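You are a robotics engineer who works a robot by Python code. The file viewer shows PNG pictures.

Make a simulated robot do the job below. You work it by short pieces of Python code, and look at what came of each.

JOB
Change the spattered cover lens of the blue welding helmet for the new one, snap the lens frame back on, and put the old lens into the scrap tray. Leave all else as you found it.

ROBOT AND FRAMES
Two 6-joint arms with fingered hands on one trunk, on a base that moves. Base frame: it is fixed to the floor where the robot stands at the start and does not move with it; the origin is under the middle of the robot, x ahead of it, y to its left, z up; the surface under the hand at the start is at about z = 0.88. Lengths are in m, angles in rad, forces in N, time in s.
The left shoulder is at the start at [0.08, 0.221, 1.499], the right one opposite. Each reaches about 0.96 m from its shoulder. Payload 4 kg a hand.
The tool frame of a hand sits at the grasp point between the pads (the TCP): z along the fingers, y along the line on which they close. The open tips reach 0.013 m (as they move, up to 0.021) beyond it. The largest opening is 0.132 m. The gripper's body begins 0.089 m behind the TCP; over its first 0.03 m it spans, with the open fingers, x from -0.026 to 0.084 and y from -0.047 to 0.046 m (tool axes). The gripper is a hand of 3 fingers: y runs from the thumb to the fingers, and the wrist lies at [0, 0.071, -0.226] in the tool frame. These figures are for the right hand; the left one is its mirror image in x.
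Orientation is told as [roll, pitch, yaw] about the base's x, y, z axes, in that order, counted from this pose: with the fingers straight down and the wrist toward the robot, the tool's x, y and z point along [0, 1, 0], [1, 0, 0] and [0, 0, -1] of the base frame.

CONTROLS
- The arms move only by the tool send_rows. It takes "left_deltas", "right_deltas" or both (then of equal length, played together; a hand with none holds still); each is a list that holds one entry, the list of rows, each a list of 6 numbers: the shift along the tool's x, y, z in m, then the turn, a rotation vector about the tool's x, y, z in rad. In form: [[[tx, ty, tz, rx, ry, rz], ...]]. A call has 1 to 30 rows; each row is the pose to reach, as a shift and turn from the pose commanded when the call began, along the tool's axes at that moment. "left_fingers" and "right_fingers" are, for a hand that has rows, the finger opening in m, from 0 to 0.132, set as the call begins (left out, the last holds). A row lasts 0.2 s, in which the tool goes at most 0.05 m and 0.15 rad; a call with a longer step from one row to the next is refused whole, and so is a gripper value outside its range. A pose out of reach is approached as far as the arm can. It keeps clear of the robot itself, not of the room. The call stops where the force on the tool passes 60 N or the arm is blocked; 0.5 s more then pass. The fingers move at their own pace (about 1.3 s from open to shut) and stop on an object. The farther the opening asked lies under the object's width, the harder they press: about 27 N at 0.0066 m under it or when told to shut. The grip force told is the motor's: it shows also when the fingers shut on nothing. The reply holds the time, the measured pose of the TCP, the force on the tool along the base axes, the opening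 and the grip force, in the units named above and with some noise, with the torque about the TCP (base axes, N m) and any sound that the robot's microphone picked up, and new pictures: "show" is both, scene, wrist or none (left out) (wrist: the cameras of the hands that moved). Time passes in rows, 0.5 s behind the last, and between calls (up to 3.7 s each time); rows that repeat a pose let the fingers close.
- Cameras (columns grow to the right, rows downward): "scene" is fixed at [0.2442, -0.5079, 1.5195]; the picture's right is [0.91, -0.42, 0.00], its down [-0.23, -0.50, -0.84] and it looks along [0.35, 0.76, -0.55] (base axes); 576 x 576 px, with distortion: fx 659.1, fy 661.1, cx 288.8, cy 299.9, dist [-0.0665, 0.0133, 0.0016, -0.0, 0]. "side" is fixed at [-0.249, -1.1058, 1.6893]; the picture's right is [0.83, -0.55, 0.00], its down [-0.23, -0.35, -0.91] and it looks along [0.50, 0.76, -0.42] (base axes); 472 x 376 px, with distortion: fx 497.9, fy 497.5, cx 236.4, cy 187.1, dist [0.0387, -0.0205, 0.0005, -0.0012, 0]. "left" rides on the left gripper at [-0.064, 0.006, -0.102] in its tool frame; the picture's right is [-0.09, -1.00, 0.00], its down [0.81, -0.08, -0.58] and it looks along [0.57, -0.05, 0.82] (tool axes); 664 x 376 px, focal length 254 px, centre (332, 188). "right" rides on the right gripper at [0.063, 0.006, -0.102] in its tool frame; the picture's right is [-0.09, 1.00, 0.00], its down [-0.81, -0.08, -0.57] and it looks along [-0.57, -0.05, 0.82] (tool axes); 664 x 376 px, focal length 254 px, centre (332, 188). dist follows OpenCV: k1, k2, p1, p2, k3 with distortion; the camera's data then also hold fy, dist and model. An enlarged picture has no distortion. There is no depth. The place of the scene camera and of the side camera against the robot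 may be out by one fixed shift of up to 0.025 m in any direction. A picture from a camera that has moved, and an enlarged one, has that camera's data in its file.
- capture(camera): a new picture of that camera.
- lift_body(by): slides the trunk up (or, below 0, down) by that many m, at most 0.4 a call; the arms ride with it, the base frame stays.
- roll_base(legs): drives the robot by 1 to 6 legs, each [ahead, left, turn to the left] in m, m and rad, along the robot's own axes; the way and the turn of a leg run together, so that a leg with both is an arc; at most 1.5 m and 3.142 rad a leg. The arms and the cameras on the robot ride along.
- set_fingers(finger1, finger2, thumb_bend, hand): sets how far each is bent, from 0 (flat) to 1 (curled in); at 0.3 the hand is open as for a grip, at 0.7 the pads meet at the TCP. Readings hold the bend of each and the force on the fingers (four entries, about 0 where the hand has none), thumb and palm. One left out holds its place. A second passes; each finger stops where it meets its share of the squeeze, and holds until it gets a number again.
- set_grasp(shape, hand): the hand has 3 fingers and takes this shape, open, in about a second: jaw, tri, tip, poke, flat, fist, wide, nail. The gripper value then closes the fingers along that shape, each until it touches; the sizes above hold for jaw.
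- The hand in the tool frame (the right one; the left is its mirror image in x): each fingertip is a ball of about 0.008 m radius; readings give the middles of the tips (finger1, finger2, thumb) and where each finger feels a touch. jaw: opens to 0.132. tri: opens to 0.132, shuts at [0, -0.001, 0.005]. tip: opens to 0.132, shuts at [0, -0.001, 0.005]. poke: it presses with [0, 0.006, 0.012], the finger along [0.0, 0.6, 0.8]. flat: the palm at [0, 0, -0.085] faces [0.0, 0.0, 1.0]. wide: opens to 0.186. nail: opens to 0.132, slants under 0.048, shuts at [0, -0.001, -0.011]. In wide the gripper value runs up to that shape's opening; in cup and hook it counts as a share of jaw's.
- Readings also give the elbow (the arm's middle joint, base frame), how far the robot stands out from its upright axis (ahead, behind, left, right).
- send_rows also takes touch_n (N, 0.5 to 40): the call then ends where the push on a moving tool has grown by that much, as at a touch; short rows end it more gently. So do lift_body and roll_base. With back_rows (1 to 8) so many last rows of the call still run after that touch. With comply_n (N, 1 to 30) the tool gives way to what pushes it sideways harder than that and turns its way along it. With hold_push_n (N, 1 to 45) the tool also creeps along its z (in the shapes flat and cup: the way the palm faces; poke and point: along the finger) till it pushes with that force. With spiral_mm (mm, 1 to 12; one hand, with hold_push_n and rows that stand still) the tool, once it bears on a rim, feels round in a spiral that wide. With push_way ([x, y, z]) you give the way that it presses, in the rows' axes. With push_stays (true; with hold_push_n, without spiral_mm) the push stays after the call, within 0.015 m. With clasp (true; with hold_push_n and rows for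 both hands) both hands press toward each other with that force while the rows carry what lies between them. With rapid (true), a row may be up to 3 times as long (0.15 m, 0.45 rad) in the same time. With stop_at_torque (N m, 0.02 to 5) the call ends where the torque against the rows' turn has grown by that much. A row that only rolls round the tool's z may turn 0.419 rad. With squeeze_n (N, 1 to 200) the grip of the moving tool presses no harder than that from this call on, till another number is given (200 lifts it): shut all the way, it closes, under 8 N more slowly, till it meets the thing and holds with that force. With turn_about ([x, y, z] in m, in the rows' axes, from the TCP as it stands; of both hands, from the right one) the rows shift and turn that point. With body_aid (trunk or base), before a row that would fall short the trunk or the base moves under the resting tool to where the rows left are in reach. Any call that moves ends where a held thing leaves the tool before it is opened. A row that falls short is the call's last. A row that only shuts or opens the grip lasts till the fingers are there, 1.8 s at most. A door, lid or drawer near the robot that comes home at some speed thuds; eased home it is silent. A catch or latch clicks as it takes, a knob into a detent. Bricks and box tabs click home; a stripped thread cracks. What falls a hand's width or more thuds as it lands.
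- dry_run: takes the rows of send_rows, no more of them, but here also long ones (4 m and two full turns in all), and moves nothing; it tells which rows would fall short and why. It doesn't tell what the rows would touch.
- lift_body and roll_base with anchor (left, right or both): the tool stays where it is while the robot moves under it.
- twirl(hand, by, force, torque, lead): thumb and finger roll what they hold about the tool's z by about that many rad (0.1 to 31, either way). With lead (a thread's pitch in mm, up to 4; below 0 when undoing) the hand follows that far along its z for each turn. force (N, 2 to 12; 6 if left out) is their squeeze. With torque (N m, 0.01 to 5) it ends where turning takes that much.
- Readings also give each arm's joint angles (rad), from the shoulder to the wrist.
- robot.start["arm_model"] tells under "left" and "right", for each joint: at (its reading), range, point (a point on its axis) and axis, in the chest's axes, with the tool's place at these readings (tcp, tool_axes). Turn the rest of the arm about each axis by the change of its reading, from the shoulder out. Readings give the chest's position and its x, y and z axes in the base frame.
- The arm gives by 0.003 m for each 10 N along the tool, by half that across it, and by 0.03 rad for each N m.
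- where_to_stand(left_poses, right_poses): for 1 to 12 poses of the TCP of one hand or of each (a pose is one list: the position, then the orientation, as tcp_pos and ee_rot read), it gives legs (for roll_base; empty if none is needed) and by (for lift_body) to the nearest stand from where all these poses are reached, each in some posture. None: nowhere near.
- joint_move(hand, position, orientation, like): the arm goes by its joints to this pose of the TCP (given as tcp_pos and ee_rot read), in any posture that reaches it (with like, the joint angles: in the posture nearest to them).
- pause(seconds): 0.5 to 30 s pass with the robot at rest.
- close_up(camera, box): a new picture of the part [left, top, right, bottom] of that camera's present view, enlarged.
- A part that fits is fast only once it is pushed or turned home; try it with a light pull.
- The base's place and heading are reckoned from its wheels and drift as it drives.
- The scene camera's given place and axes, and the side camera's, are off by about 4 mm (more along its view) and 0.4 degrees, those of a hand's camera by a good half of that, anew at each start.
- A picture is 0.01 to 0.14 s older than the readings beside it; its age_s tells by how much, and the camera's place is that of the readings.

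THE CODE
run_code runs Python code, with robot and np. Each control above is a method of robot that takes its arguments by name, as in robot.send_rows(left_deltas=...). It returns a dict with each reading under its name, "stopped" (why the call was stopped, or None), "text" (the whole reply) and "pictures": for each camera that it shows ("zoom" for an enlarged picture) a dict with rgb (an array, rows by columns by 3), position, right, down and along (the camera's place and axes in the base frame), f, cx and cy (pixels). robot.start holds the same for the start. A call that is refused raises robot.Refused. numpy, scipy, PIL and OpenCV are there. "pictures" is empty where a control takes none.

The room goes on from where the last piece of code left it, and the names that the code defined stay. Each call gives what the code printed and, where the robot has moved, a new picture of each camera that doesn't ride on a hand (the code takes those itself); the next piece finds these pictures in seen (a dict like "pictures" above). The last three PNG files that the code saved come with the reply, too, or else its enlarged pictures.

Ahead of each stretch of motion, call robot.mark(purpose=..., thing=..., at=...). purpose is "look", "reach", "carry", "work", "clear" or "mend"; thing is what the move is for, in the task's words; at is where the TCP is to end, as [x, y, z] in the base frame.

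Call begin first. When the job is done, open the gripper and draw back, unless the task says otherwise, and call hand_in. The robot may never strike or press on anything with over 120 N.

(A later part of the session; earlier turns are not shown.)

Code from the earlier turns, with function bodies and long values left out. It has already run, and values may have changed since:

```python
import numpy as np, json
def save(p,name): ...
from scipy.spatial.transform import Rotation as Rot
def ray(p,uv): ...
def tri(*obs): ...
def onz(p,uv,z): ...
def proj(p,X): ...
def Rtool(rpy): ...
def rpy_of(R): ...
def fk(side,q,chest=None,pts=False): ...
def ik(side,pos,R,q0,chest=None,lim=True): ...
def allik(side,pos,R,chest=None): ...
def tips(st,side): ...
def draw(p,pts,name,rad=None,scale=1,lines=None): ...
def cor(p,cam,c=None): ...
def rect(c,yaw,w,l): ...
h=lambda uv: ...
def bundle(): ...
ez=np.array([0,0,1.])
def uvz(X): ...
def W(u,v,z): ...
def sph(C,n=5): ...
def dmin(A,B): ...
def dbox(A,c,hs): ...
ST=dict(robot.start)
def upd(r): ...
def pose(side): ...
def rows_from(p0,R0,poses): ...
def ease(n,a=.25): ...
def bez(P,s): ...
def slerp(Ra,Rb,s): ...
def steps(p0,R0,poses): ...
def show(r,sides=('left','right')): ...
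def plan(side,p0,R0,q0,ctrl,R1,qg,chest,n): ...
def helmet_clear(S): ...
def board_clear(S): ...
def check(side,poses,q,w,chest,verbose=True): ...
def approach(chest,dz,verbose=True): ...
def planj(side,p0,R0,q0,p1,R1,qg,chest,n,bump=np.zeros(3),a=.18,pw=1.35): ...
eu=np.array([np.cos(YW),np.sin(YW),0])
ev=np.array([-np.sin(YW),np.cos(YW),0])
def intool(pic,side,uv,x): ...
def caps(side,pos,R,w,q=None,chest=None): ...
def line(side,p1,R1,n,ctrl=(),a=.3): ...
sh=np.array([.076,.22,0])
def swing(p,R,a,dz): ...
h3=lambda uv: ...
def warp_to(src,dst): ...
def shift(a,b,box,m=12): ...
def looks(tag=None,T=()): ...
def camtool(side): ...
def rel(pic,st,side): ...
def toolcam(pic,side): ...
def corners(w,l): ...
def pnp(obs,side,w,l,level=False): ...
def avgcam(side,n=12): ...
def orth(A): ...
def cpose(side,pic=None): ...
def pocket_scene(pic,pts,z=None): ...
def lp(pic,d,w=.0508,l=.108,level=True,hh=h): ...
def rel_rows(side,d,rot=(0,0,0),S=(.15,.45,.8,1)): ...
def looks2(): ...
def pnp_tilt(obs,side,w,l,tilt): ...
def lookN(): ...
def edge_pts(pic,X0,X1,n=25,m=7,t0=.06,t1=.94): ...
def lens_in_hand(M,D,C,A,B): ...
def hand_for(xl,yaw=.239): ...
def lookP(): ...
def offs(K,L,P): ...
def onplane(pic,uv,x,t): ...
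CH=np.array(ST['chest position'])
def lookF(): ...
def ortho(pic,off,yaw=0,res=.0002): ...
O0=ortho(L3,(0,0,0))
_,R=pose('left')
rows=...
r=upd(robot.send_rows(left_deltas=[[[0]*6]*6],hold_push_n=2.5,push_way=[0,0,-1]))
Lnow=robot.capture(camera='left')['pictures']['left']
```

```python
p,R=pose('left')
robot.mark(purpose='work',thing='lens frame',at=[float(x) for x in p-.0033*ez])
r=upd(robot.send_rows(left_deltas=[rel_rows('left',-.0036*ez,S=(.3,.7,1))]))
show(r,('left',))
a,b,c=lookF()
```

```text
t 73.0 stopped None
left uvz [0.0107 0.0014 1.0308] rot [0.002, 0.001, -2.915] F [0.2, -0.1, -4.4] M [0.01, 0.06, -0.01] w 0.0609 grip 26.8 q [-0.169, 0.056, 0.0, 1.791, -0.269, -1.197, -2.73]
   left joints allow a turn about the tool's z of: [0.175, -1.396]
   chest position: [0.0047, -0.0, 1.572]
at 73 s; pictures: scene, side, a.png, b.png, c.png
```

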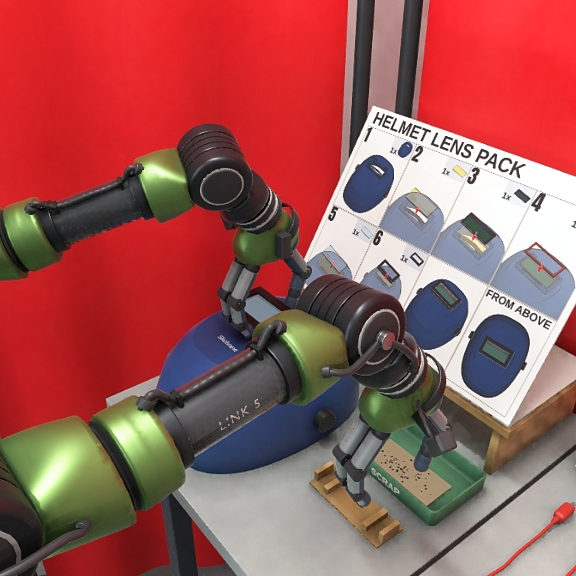

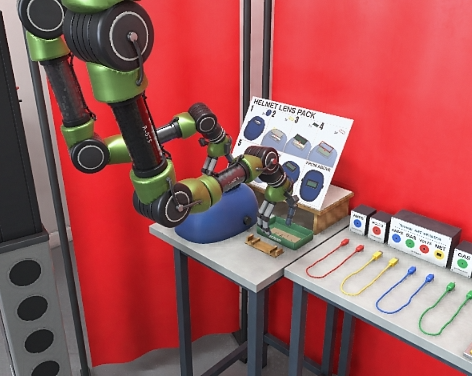

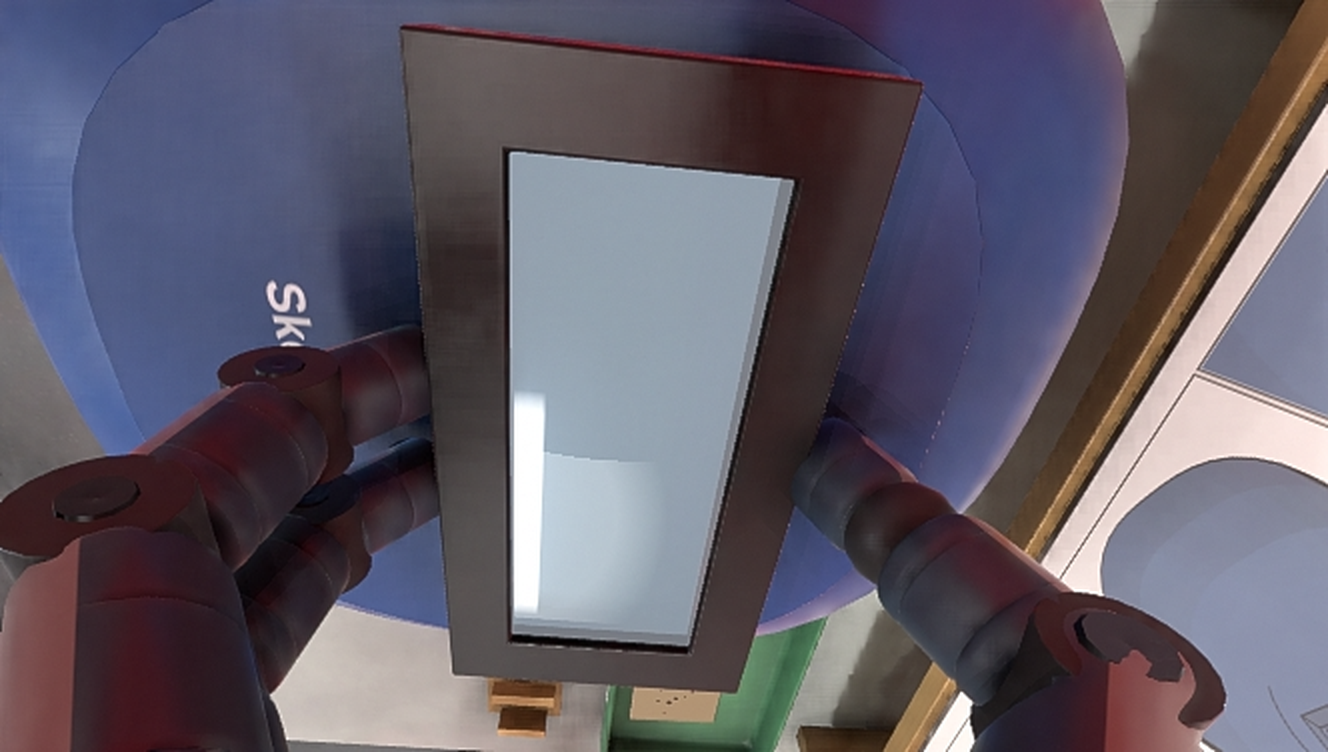

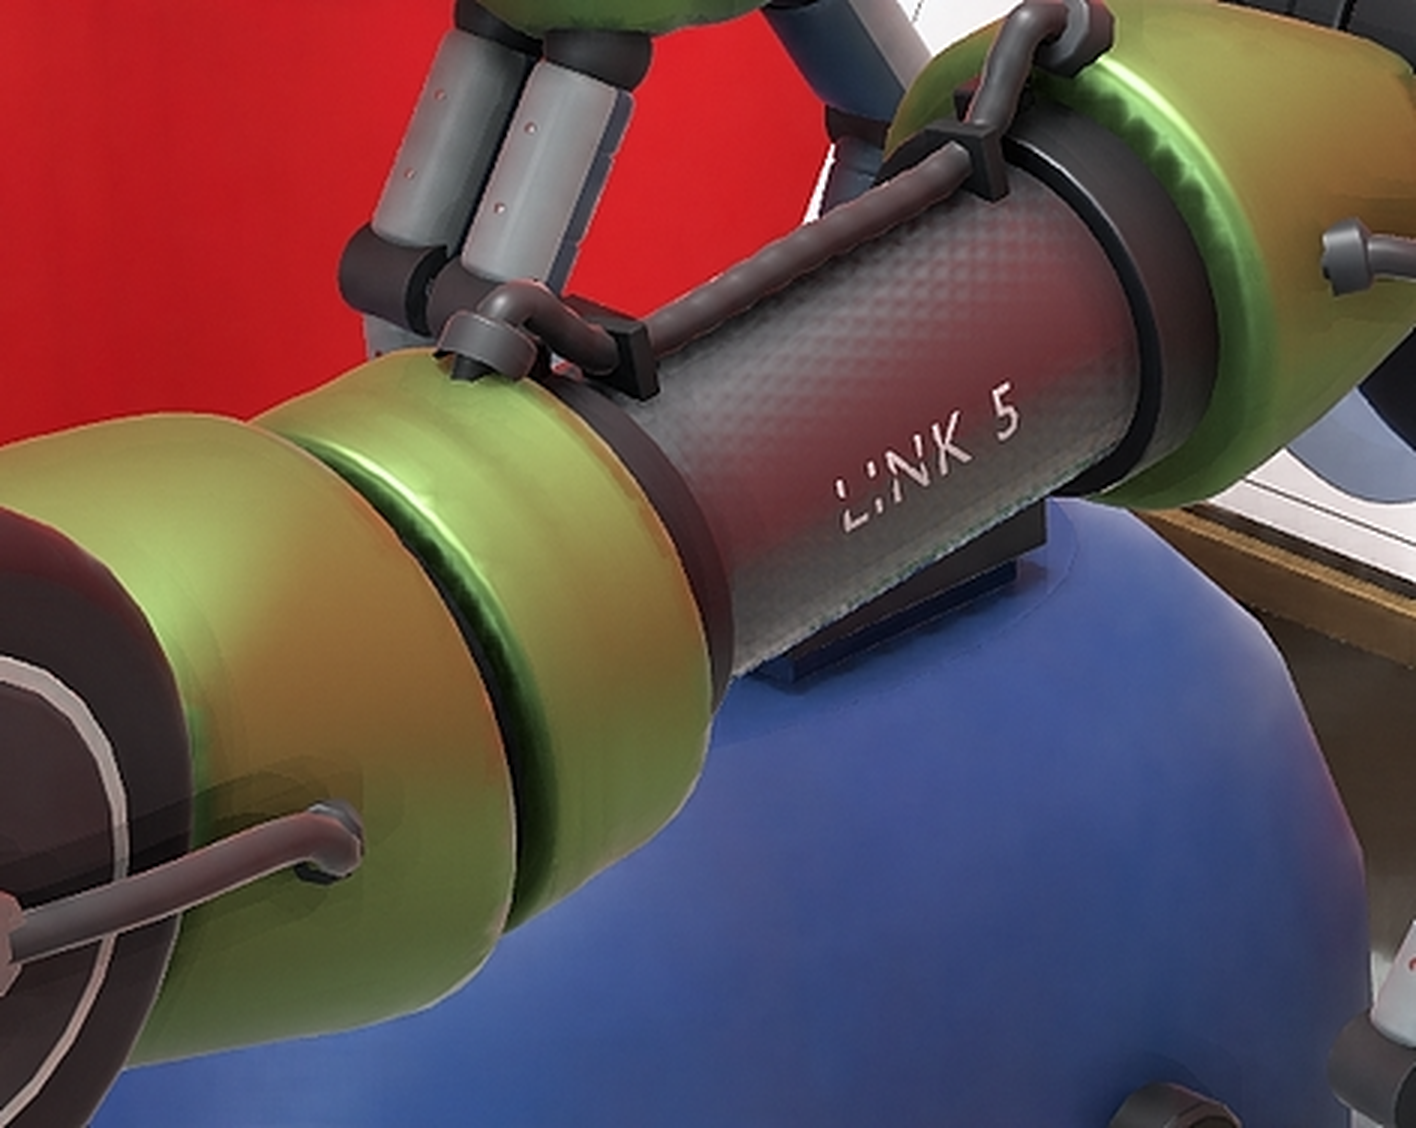

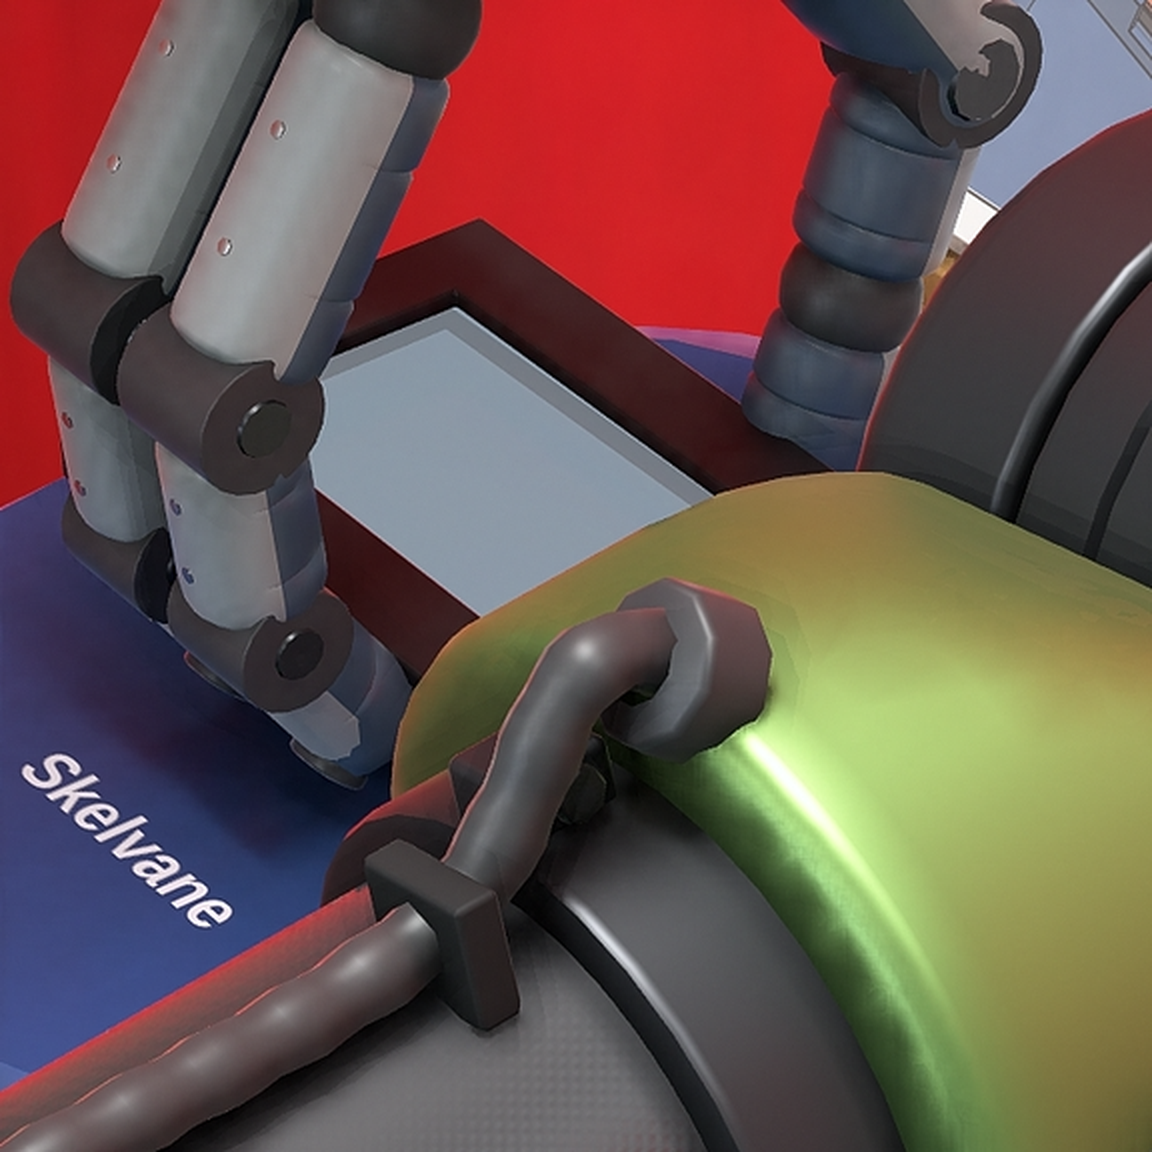

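```python
r=upd(robot.send_rows(left_deltas=[rel_rows('left',-.0032*ez,S=(.4,.8,1))]))
show(r,('left',))
print(sh, CH)
```

```text
t 73.9 stopped None
left uvz [0.0119 0.0012 1.0285] rot [0.005, -0.005, -2.915] F [0.2, 0.6, 1.3] M [0.0, 0.15, -0.02] w 0.0608 grip 26.9 q [-0.169, 0.059, 0.0, 1.782, -0.267, -1.196, -2.73]
   left joints allow a turn about the tool's z of: [0.175, -1.571]
   chest position: [0.0029, 0.0001, 1.5734]
[0.076 0.22  0.   ] [0.0044 0.0018 1.574 ]
at 74 s; pictures: scene, side
```

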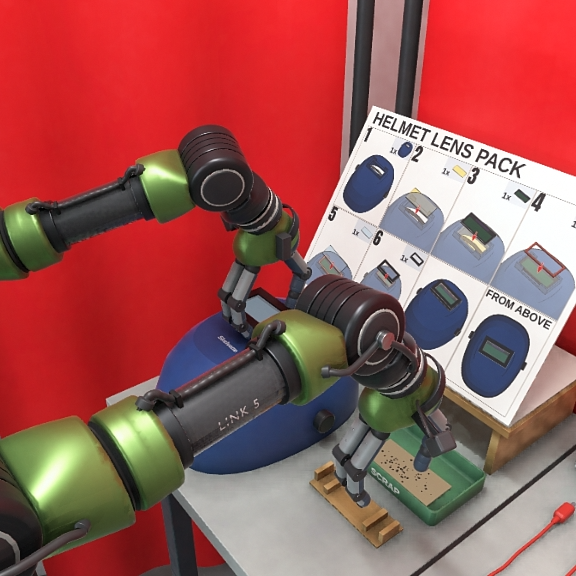

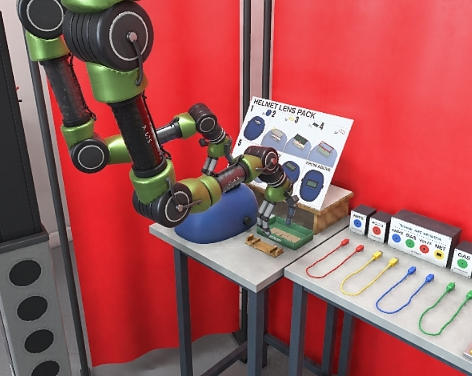

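```python
pL,RL=pose('left');pR,RR=pose('right')
qL=np.array(ST['left_joint angles']);qR=np.array(ST['right_joint angles'])
CH2=np.array(ST['chest position'])
def Rz(a): return Rot.from_rotvec([0,0,a]).as_matrix()
N=9
S=ease(N,.3)
pL1=np.array([0.47,0.21,1.125]);RL1=Rz(.13)@RL
posesL=[(pL,RL),(pL,RL)]+[(bez([pL,pL+.06*ez,pL+.095*ez-.02*eu,pL1],s),slerp(RL,RL1,max(0,(s-.25)/.75))) for s in S]
pR1=np.array([0.50,-0.27,1.03]);RR1=Rz(-.40)@RR
posesR=[(bez([pR,pR+np.array([-.01,-.03,.04]),pR1],s),slerp(RR,RR1,s)) for s in ease(N+2,.3)]
oL=check('left',posesL,qL,.095,CH2);oR=check('right',posesR,qR,.1,CH2)
print([round(float(dmin(a,b)),3) for a,b in zip(oL,oR)])
rowsL=rows_from(pL,RL,posesL);rowsR=rows_from(pR,RR,posesR)
print(np.round(rowsL,4));print(np.round(rowsR,4))
print(robot.dry_run(left_deltas=[rowsL],right_deltas=[rowsR])['text'])
# line-of-sight to the frame from the fixed cameras at the end pose
def los(cam,X,S):
    d=X-cam;L=np.linalg.norm(d);d/=L;t=np.clip((S[:,:3]-cam)@d,0,L)
    return (np.linalg.norm(S[:,:3]-(cam+t[:,None]*d),axis=1)-S[:,3]).min()
for nm,cam in(('scene',[0.2442,-0.5079,1.5195]),('side',[-0.249,-1.1058,1.6893])):
    print(nm,[round(float(los(np.array(cam),W(.011+u,v,1.02),np.r_[oL[-1],oR[-1]])),3) for u in(-.035,.035) for v in(-.065,.065)], 'tray',round(float(los(np.array(cam),W(.07,-.26,.885),np.r_[oL[-1],oR[-1]])),3))
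```

```text
left 2 e0.0000 [-0.16  0.07  0.    1.78 -0.26 -1.2  -2.74] helm 0.011 frame 0.002 board 0.088 ymax 0.285
left 5 e0.0000 [-0.17  0.08  0.    1.93 -0.27 -1.37 -2.75] helm 0.068 frame 0.051 board 0.123 ymax 0.285
left 8 e0.0000 [-0.13 -0.    0.    2.13 -0.29 -1.5  -2.75] helm 0.100 frame 0.079 board 0.173 ymax 0.285
right 2 e0.0000 [-0.25  0.15  0.    1.55 -0.2  -1.03 -2.82] helm 0.126 frame 0.158 board 0.103 ymax -0.036
right 5 e0.0000 [-0.16  0.07  0.    1.72 -0.23 -1.13 -2.77] helm 0.176 frame 0.214 board 0.148 ymax -0.079
right 8 e0.0000 [ 0.02 -0.03  0.    1.88 -0.21 -1.18 -2.82] helm 0.246 frame 0.291 board 0.206 ymax -0.148
[0.111, 0.112, 0.117, 0.129, 0.146, 0.167, 0.192, 0.225, 0.257, 0.28, 0.288]
[[ 0.      0.      0.      0.      0.      0.    ]
 [ 0.      0.      0.      0.      0.      0.    ]
 [ 0.      0.0001 -0.0052  0.      0.      0.    ]
 [ 0.      0.0009 -0.02    0.      0.      0.    ]
 [-0.0008  0.0044 -0.042   0.      0.     -0.0023]
 [-0.0039  0.0113 -0.0618  0.0001  0.0001 -0.0296]
 [-0.0105  0.0214 -0.0774  0.0003  0.0003 -0.057 ]
 [-0.0221  0.0348 -0.0884  0.0004  0.0004 -0.0844]
 [-0.0384  0.0503 -0.0946  0.0005  0.0005 -0.1097]
 [-0.0511  0.0611 -0.0962  0.0006  0.0006 -0.1249]
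 [-0.0559  0.065  -0.0965  0.0006  0.0006 -0.13  ]]
[[ 0.0012  0.0005 -0.0016  0.     -0.      0.0078]
 [ 0.0053  0.0022 -0.0061  0.0002 -0.0001  0.0314]
 [ 0.0137  0.0059 -0.0134  0.0004 -0.0002  0.0706]
 [ 0.0279  0.0127 -0.0222  0.0006 -0.0004  0.1224]
 [ 0.0457  0.0215 -0.0301  0.0009 -0.0005  0.1741]
 [ 0.0671  0.0324 -0.0373  0.0011 -0.0007  0.2259]
 [ 0.092   0.0453 -0.0435  0.0014 -0.0008  0.2776]
 [ 0.1205  0.0603 -0.0489  0.0016 -0.001   0.3294]
 [ 0.1445  0.073  -0.0525  0.0018 -0.0011  0.3686]
 [ 0.1598  0.0812 -0.0544  0.002  -0.0012  0.3922]
 [ 0.1651  0.0841 -0.055   0.002  -0.0012  0.4   ]]
every row is in reach
left fingertips at the last pose, as now bent (base frame): [[0.428, 0.206, 1.119], [0.436, 0.184, 1.119], [0.504, 0.222, 1.122]]
right fingertips at the last pose, as now bent (base frame): [[0.456, -0.267, 1.025], [0.465, -0.244, 1.026], [0.54, -0.285, 1.027]]
scene [-0.014, 0.023, -0.017, 0.024] tray -0.034
side [-0.029, -0.03, -0.032, -0.031] tray 0.031
at 74 s; pictures: scene, side
```

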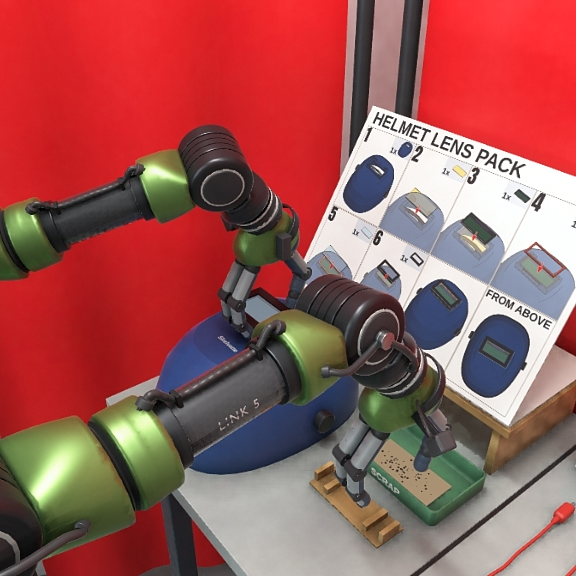

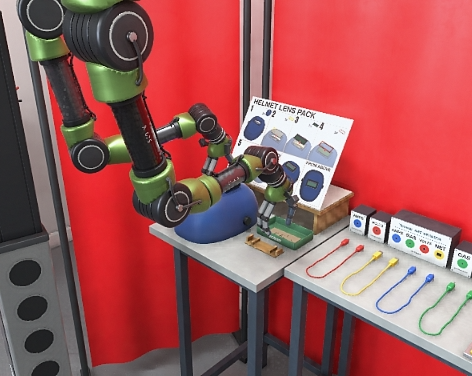

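```python
for x,y,z,a in[(.50,-.27,.98,-.4),(.50,-.33,.98,-.5),(.45,-.30,.98,-.5),(.42,-.27,.98,-.45),(.40,-.30,.98,-.55),(.45,-.36,.98,-.6),(.52,-.38,.98,-.6),(.55,-.36,.98,-.55),(.38,-.22,.98,-.3)]:
    p1=np.array([x,y,z]);R1=Rz(a)@RR
    q,e=ik('right',p1,R1,qR,CH2);Sx=sph(caps('right',p1,R1,.1,q,CH2))
    print((x,y,z,a),'e%.4f'%e,q.round(2),'ymin %.3f'%(Sx[:,1]-Sx[:,3]).min())
    for nm,cam in(('scene',[0.2442,-0.5079,1.5195]),('side',[-0.249,-1.1058,1.6893])):
        print('   ',nm,[round(float(los(np.array(cam),W(.011+u,v,1.02),np.r_[oL[-1],Sx])),3) for u in(-.035,.035) for v in(-.065,.065)], 'tray',round(float(los(np.array(cam),W(.07,-.26,.885),np.r_[oL[-1],Sx])),3))
```

```text
(0.5, -0.27, 0.98, -0.4) e0.0000 [ 0.07 -0.07  0.    1.77 -0.21 -1.04 -2.81] ymin -0.352
    scene [0.019, 0.055, 0.017, 0.059] tray -0.027
    side [-0.052, -0.01, -0.043, -0.006] tray 0.006
(0.5, -0.33, 0.98, -0.5) e0.0000 [ 0.21 -0.04  0.    1.75 -0.18 -1.03 -2.86] ymin -0.409
    scene [0.047, 0.065, 0.054, 0.071] tray -0.043
    side [-0.036, 0.0, -0.026, 0.007] tray -0.003
(0.45, -0.3, 0.98, -0.5) e0.0000 [ 0.15 -0.18  0.    1.89 -0.22 -1.04 -2.79] ymin -0.379
    scene [0.027, 0.065, 0.037, 0.068] tray 0.006
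    side [-0.04, -0.006, -0.036, 0.001] tray -0.022
(0.42, -0.27, 0.98, -0.45) e0.0000 [ 0.08 -0.28  0.    1.97 -0.24 -1.03 -2.76] ymin -0.351
    scene [0.022, 0.05, 0.044, 0.059] tray 0.041
    side [-0.052, -0.013, -0.046, -0.008] tray -0.002
(0.4, -0.3, 0.98, -0.55) e0.0000 [ 0.17 -0.31  0.    2.   -0.24 -1.03 -2.75] ymin -0.377
    scene [0.039, 0.064, 0.06, 0.071] tray 0.046
    side [-0.041, -0.008, -0.035, -0.0] tray -0.001
(0.45, -0.36, 0.98, -0.6) e0.0000 [ 0.32 -0.14  0.    1.85 -0.17 -1.03 -2.86] ymin -0.435
    scene [0.063, 0.065, 0.066, 0.071] tray -0.003
    side [-0.026, 0.005, -0.017, 0.015] tray -0.024
(0.52, -0.38, 0.98, -0.6) e0.0000 [ 0.31  0.05  0.    1.65 -0.18 -1.02 -2.85] ymin -0.455
    scene [0.063, 0.065, 0.072, 0.071] tray -0.02
    side [-0.026, 0.004, -0.018, 0.014] tray 0.039
(0.55, -0.36, 0.98, -0.55) e0.0000 [ 0.25  0.11  0.    1.57 -0.19 -1.01 -2.84] ymin -0.437
    scene [0.052, 0.065, 0.061, 0.071] tray -0.036
    side [-0.034, -0.002, -0.026, 0.007] tray 0.039
(0.38, -0.22, 0.98, -0.3) e0.0000 [-0.08 -0.4   0.    2.06 -0.25 -1.01 -2.74] ymin -0.305
    scene [0.041, 0.046, 0.069, 0.066] tray 0.078
    side [-0.04, -0.028, -0.016, -0.024] tray 0.05
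at 74 s; pictures: none, as the robot has not moved
```

```python
pR1=np.array([0.42,-0.27,.985]);RR1=Rz(-.45)@RR
posesR=[(bez([pR,pR+np.array([-.05,-.06,.015]),pR1],s),slerp(RR,RR1,s)) for s in ease(N+2,.3)]
oR=check('right',posesR,qR,.095,CH2)
print([round(float(dmin(a,b)),3) for a,b in zip(oL,oR)], 'zmin',min(float((o[:,2]-o[:,3]).min()) for o in oR))
rowsR=rows_from(pR,RR,posesR)
t=robot.dry_run(left_deltas=[rowsL],right_deltas=[rowsR])['text'];print(t)
assert 'every row is in reach' in t
robot.mark(purpose='clear',thing='lens frame',at=[float(x) for x in pL1])
r=upd(robot.send_rows(left_deltas=[rowsL],right_deltas=[rowsR],left_fingers=.095,right_fingers=.095))
show(r)
a=robot.capture(camera='left')['pictures']['left'];draw(a,[],'a.png',scale=2)
b=robot.close_up(camera='side',box=[182,155,261,218])['pictures']['zoom'];draw(b,[],'b.png',scale=2)
c=robot.close_up(camera='scene',box=[216,266,336,386])['pictures']['zoom'];draw(c,[],'c.png',scale=2)
```

```text
right 2 e0.0000 [-0.24  0.11  0.    1.58 -0.2  -1.02 -2.82] helm 0.127 frame 0.160 board 0.115 ymax -0.044
right 5 e0.0000 [-0.14 -0.06  0.    1.78 -0.25 -1.07 -2.74] helm 0.175 frame 0.215 board 0.181 ymax -0.092
right 8 e0.0000 [ 0.02 -0.24  0.    1.95 -0.25 -1.06 -2.74] helm 0.237 frame 0.290 board 0.256 ymax -0.150
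[0.112, 0.116, 0.126, 0.143, 0.166, 0.19, 0.217, 0.247, 0.275, 0.294, 0.3] zmin 0.9625139005126818
every row is in reach
left fingertips at the last pose, as now bent (base frame): [[0.428, 0.206, 1.119], [0.436, 0.184, 1.119], [0.504, 0.222, 1.122]]
right fingertips at the last pose, as now bent (base frame): [[0.377, -0.265, 0.98], [0.386, -0.243, 0.981], [0.46, -0.287, 0.982]]
t 76.6 stopped None
left uvz [-0.053   0.0569  1.1254] rot [0.006, 0.002, -2.782] F [-1.1, 0.4, 0.0] M [0.0, -0.01, 0.0] w 0.0952 grip 0.0 q [-0.113, -0.061, 0.0, 2.208, -0.295, -1.503, -2.745]
right uvz [-0.2097 -0.3989  0.9853] rot [0.001, 0.002, 2.734] F [0.1, 0.2, -0.1] M [0.01, -0.01, 0.01] w 0.0957 grip 0.1 q [0.077, -0.286, 0.0, 1.995, -0.244, -1.051, -2.763]
   left joints allow a turn about the tool's z of: [0.175, -1.047]
   right joints allow a turn about the tool's z of: [1.571, -0.175]
   chest position: [0.0015, -0.0004, 1.5736]
at 77 s; pictures: scene, side, a.png, b.png, c.png
```

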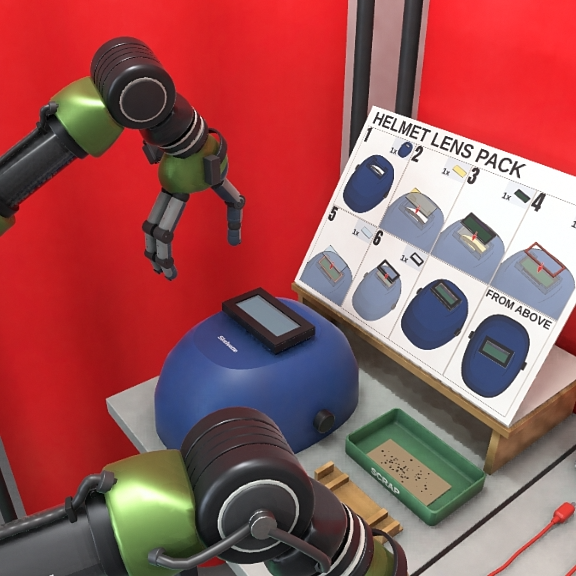

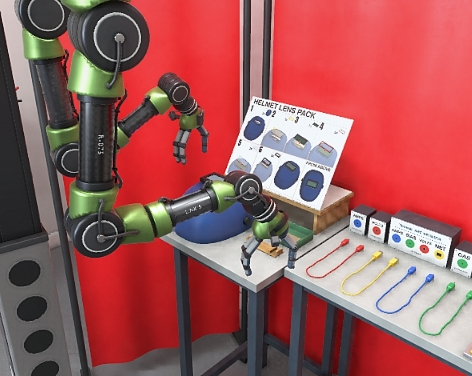

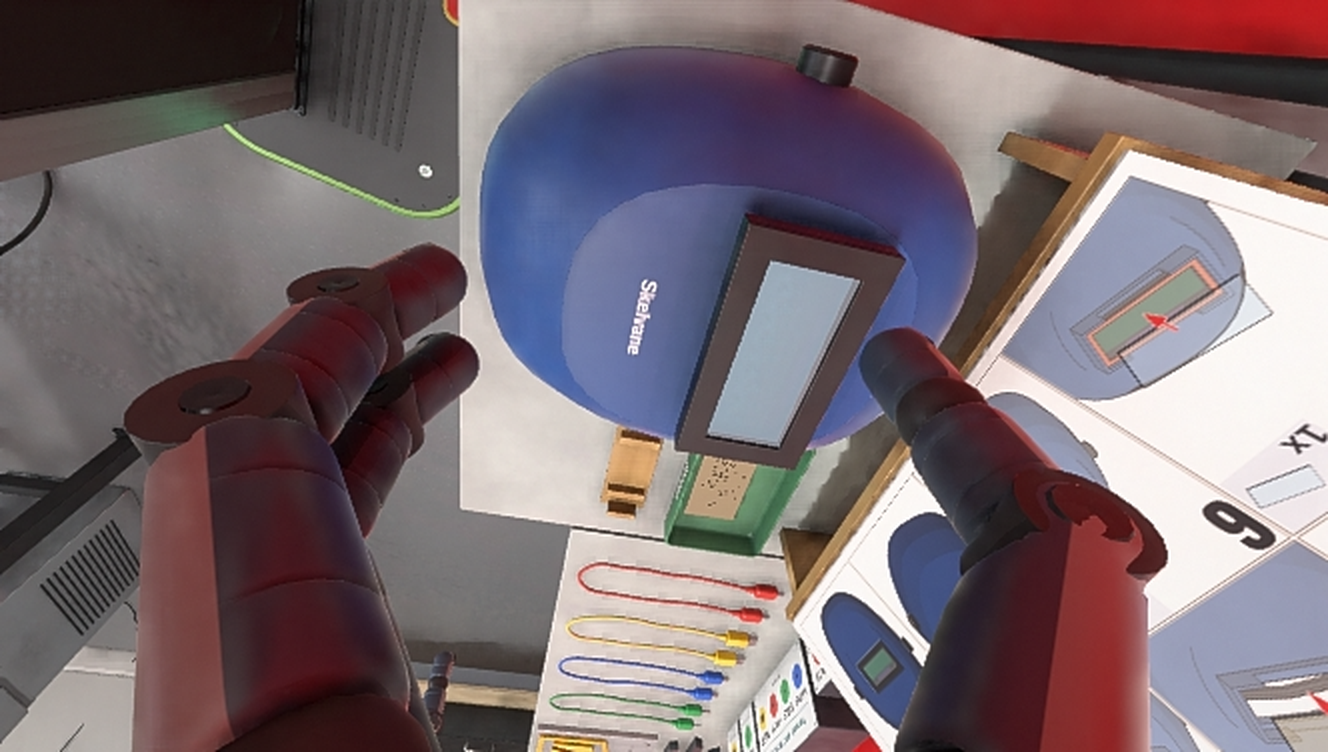

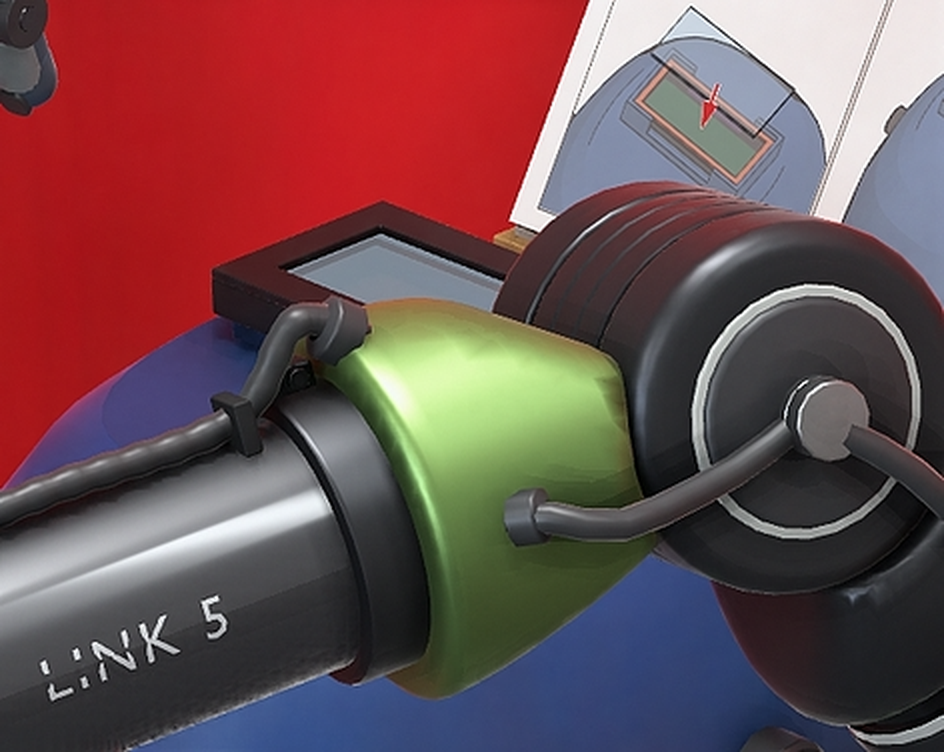

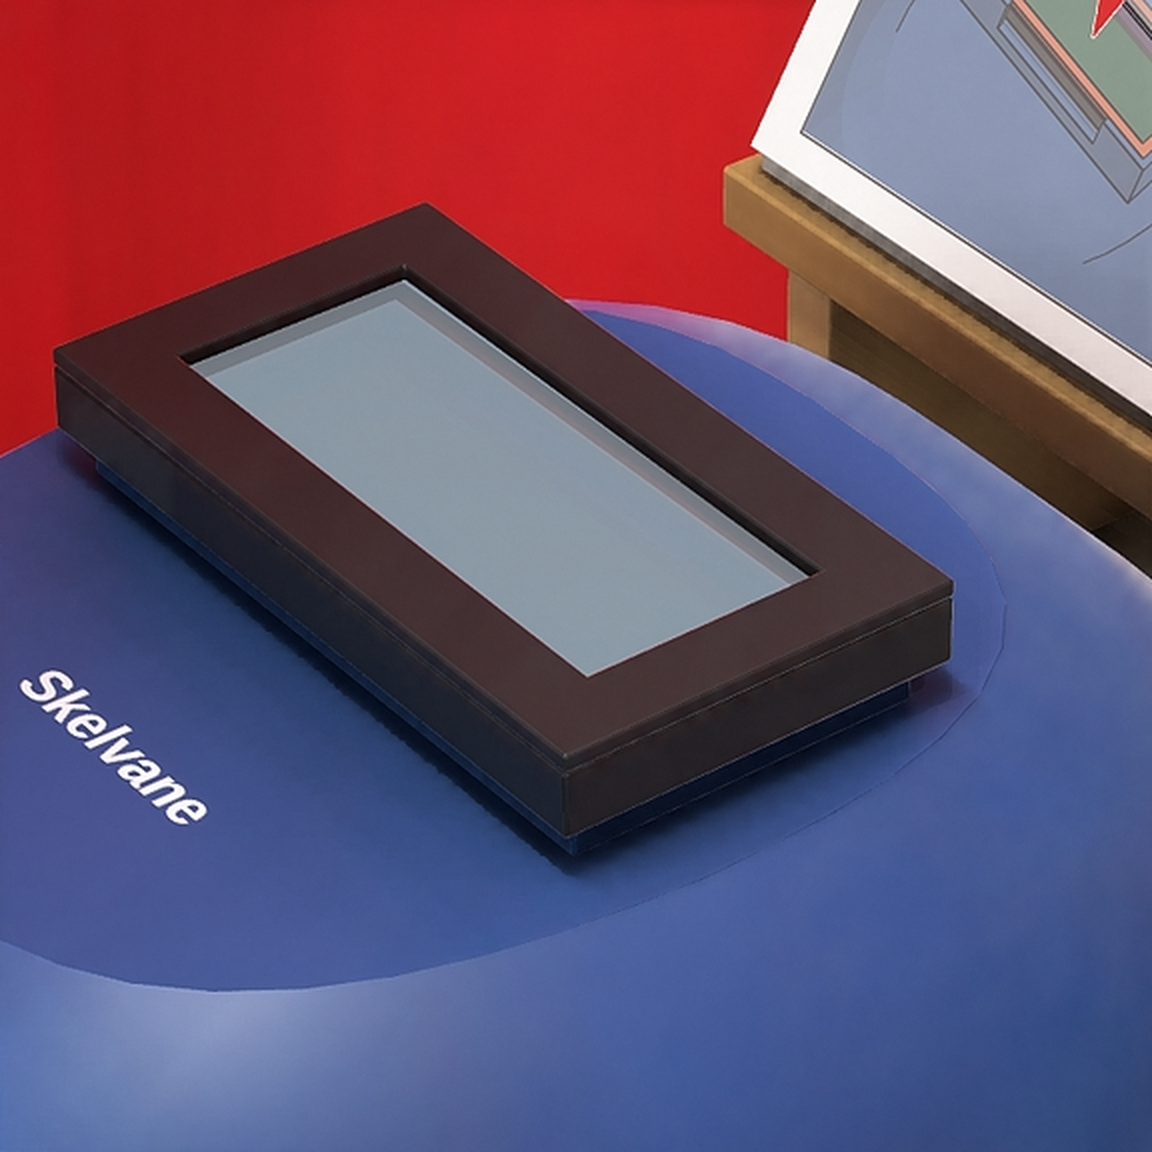

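```python
from PIL import Image
s0=robot.start['pictures']['scene']['rgb'];s1=robot.capture(camera='scene')['pictures']['scene']['rgb']
im=np.hstack([s0[200:576,90:576],s1[200:576,90:576]])
Image.fromarray(im.astype(np.uint8)).resize((im.shape[1]*3//2,im.shape[0]*3//2),Image.LANCZOS).save('a.png')
b=robot.close_up(camera='scene',box=[300,380,490,570])['pictures']['zoom'];draw(b,[],'b.png',scale=2)
t0=robot.start['pictures']['side']['rgb'];t1=robot.capture(camera='side')['pictures']['side']['rgb']
im=np.hstack([t0[80:376,130:472],t1[80:376,130:472]])
Image.fromarray(im.astype(np.uint8)).resize((im.shape[1]*2,im.shape[0]*2),Image.LANCZOS).save('c.png')
```

```text
at 77 s; pictures: a.png, b.png, c.png
```

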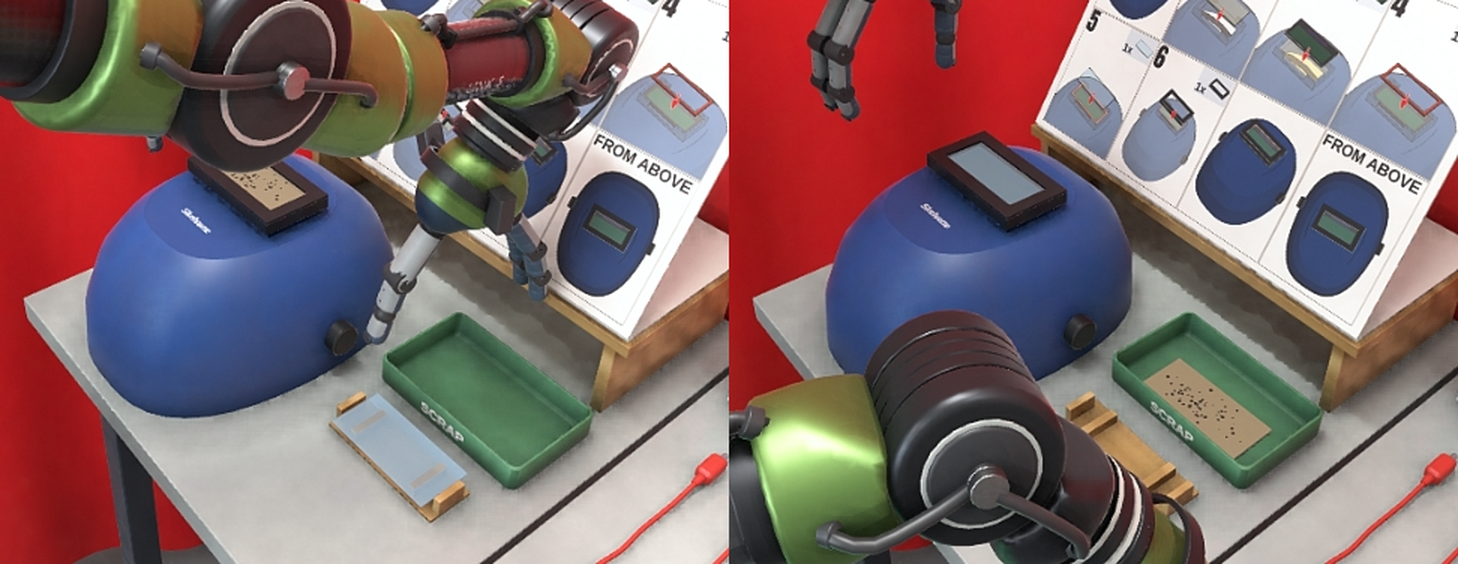

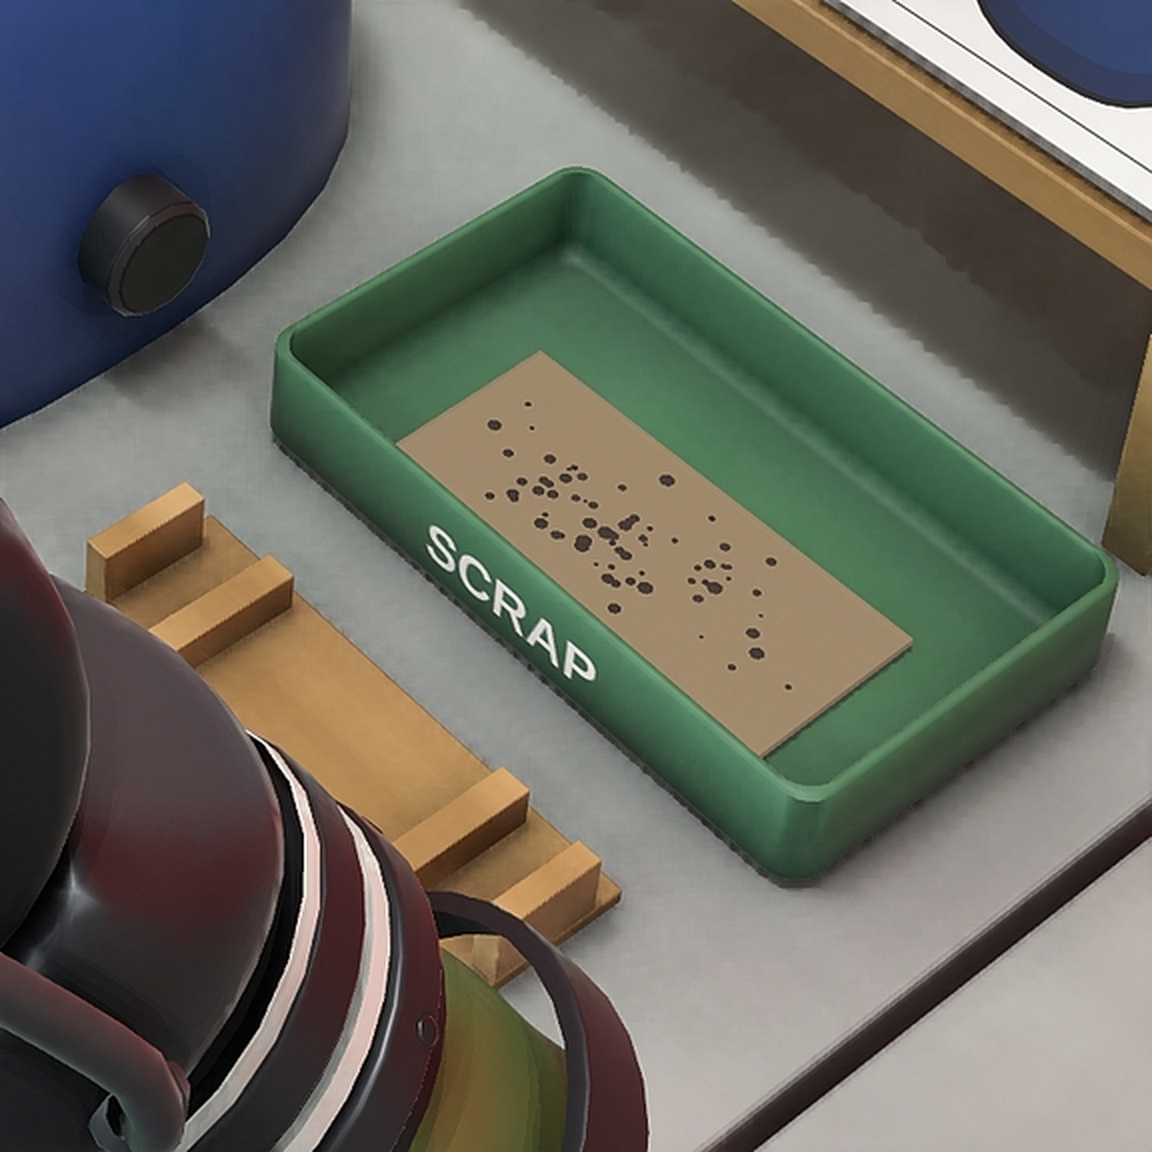

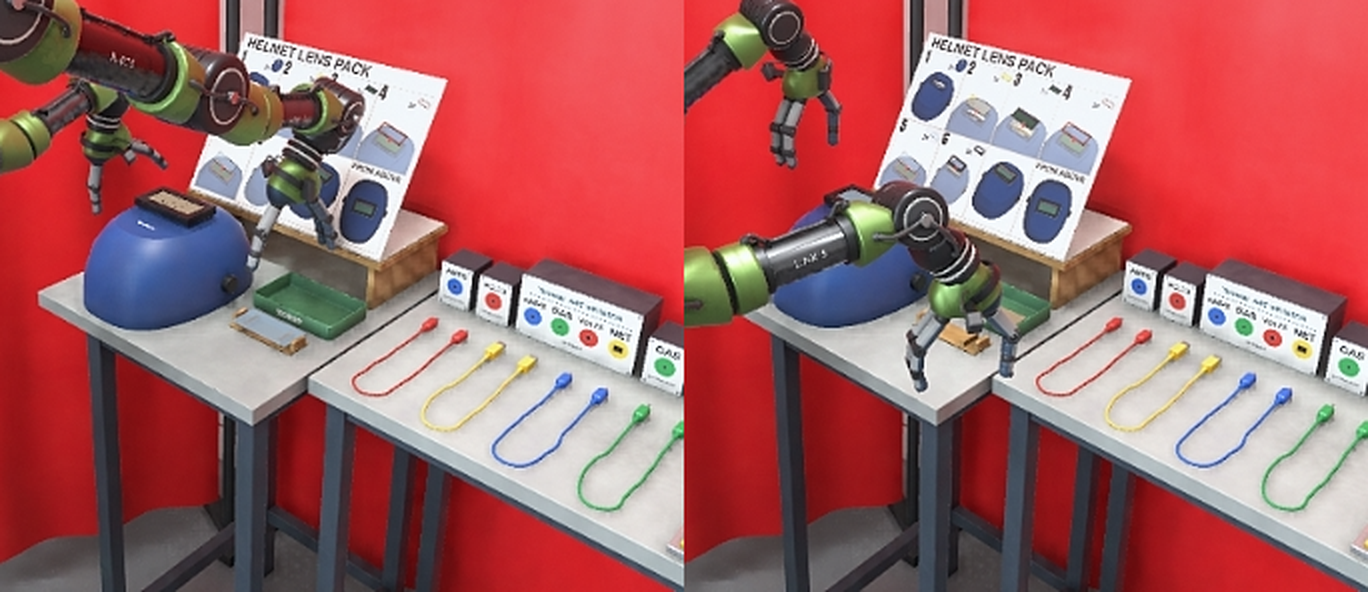

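Request:
hand_in()

```text
Handed in.
```

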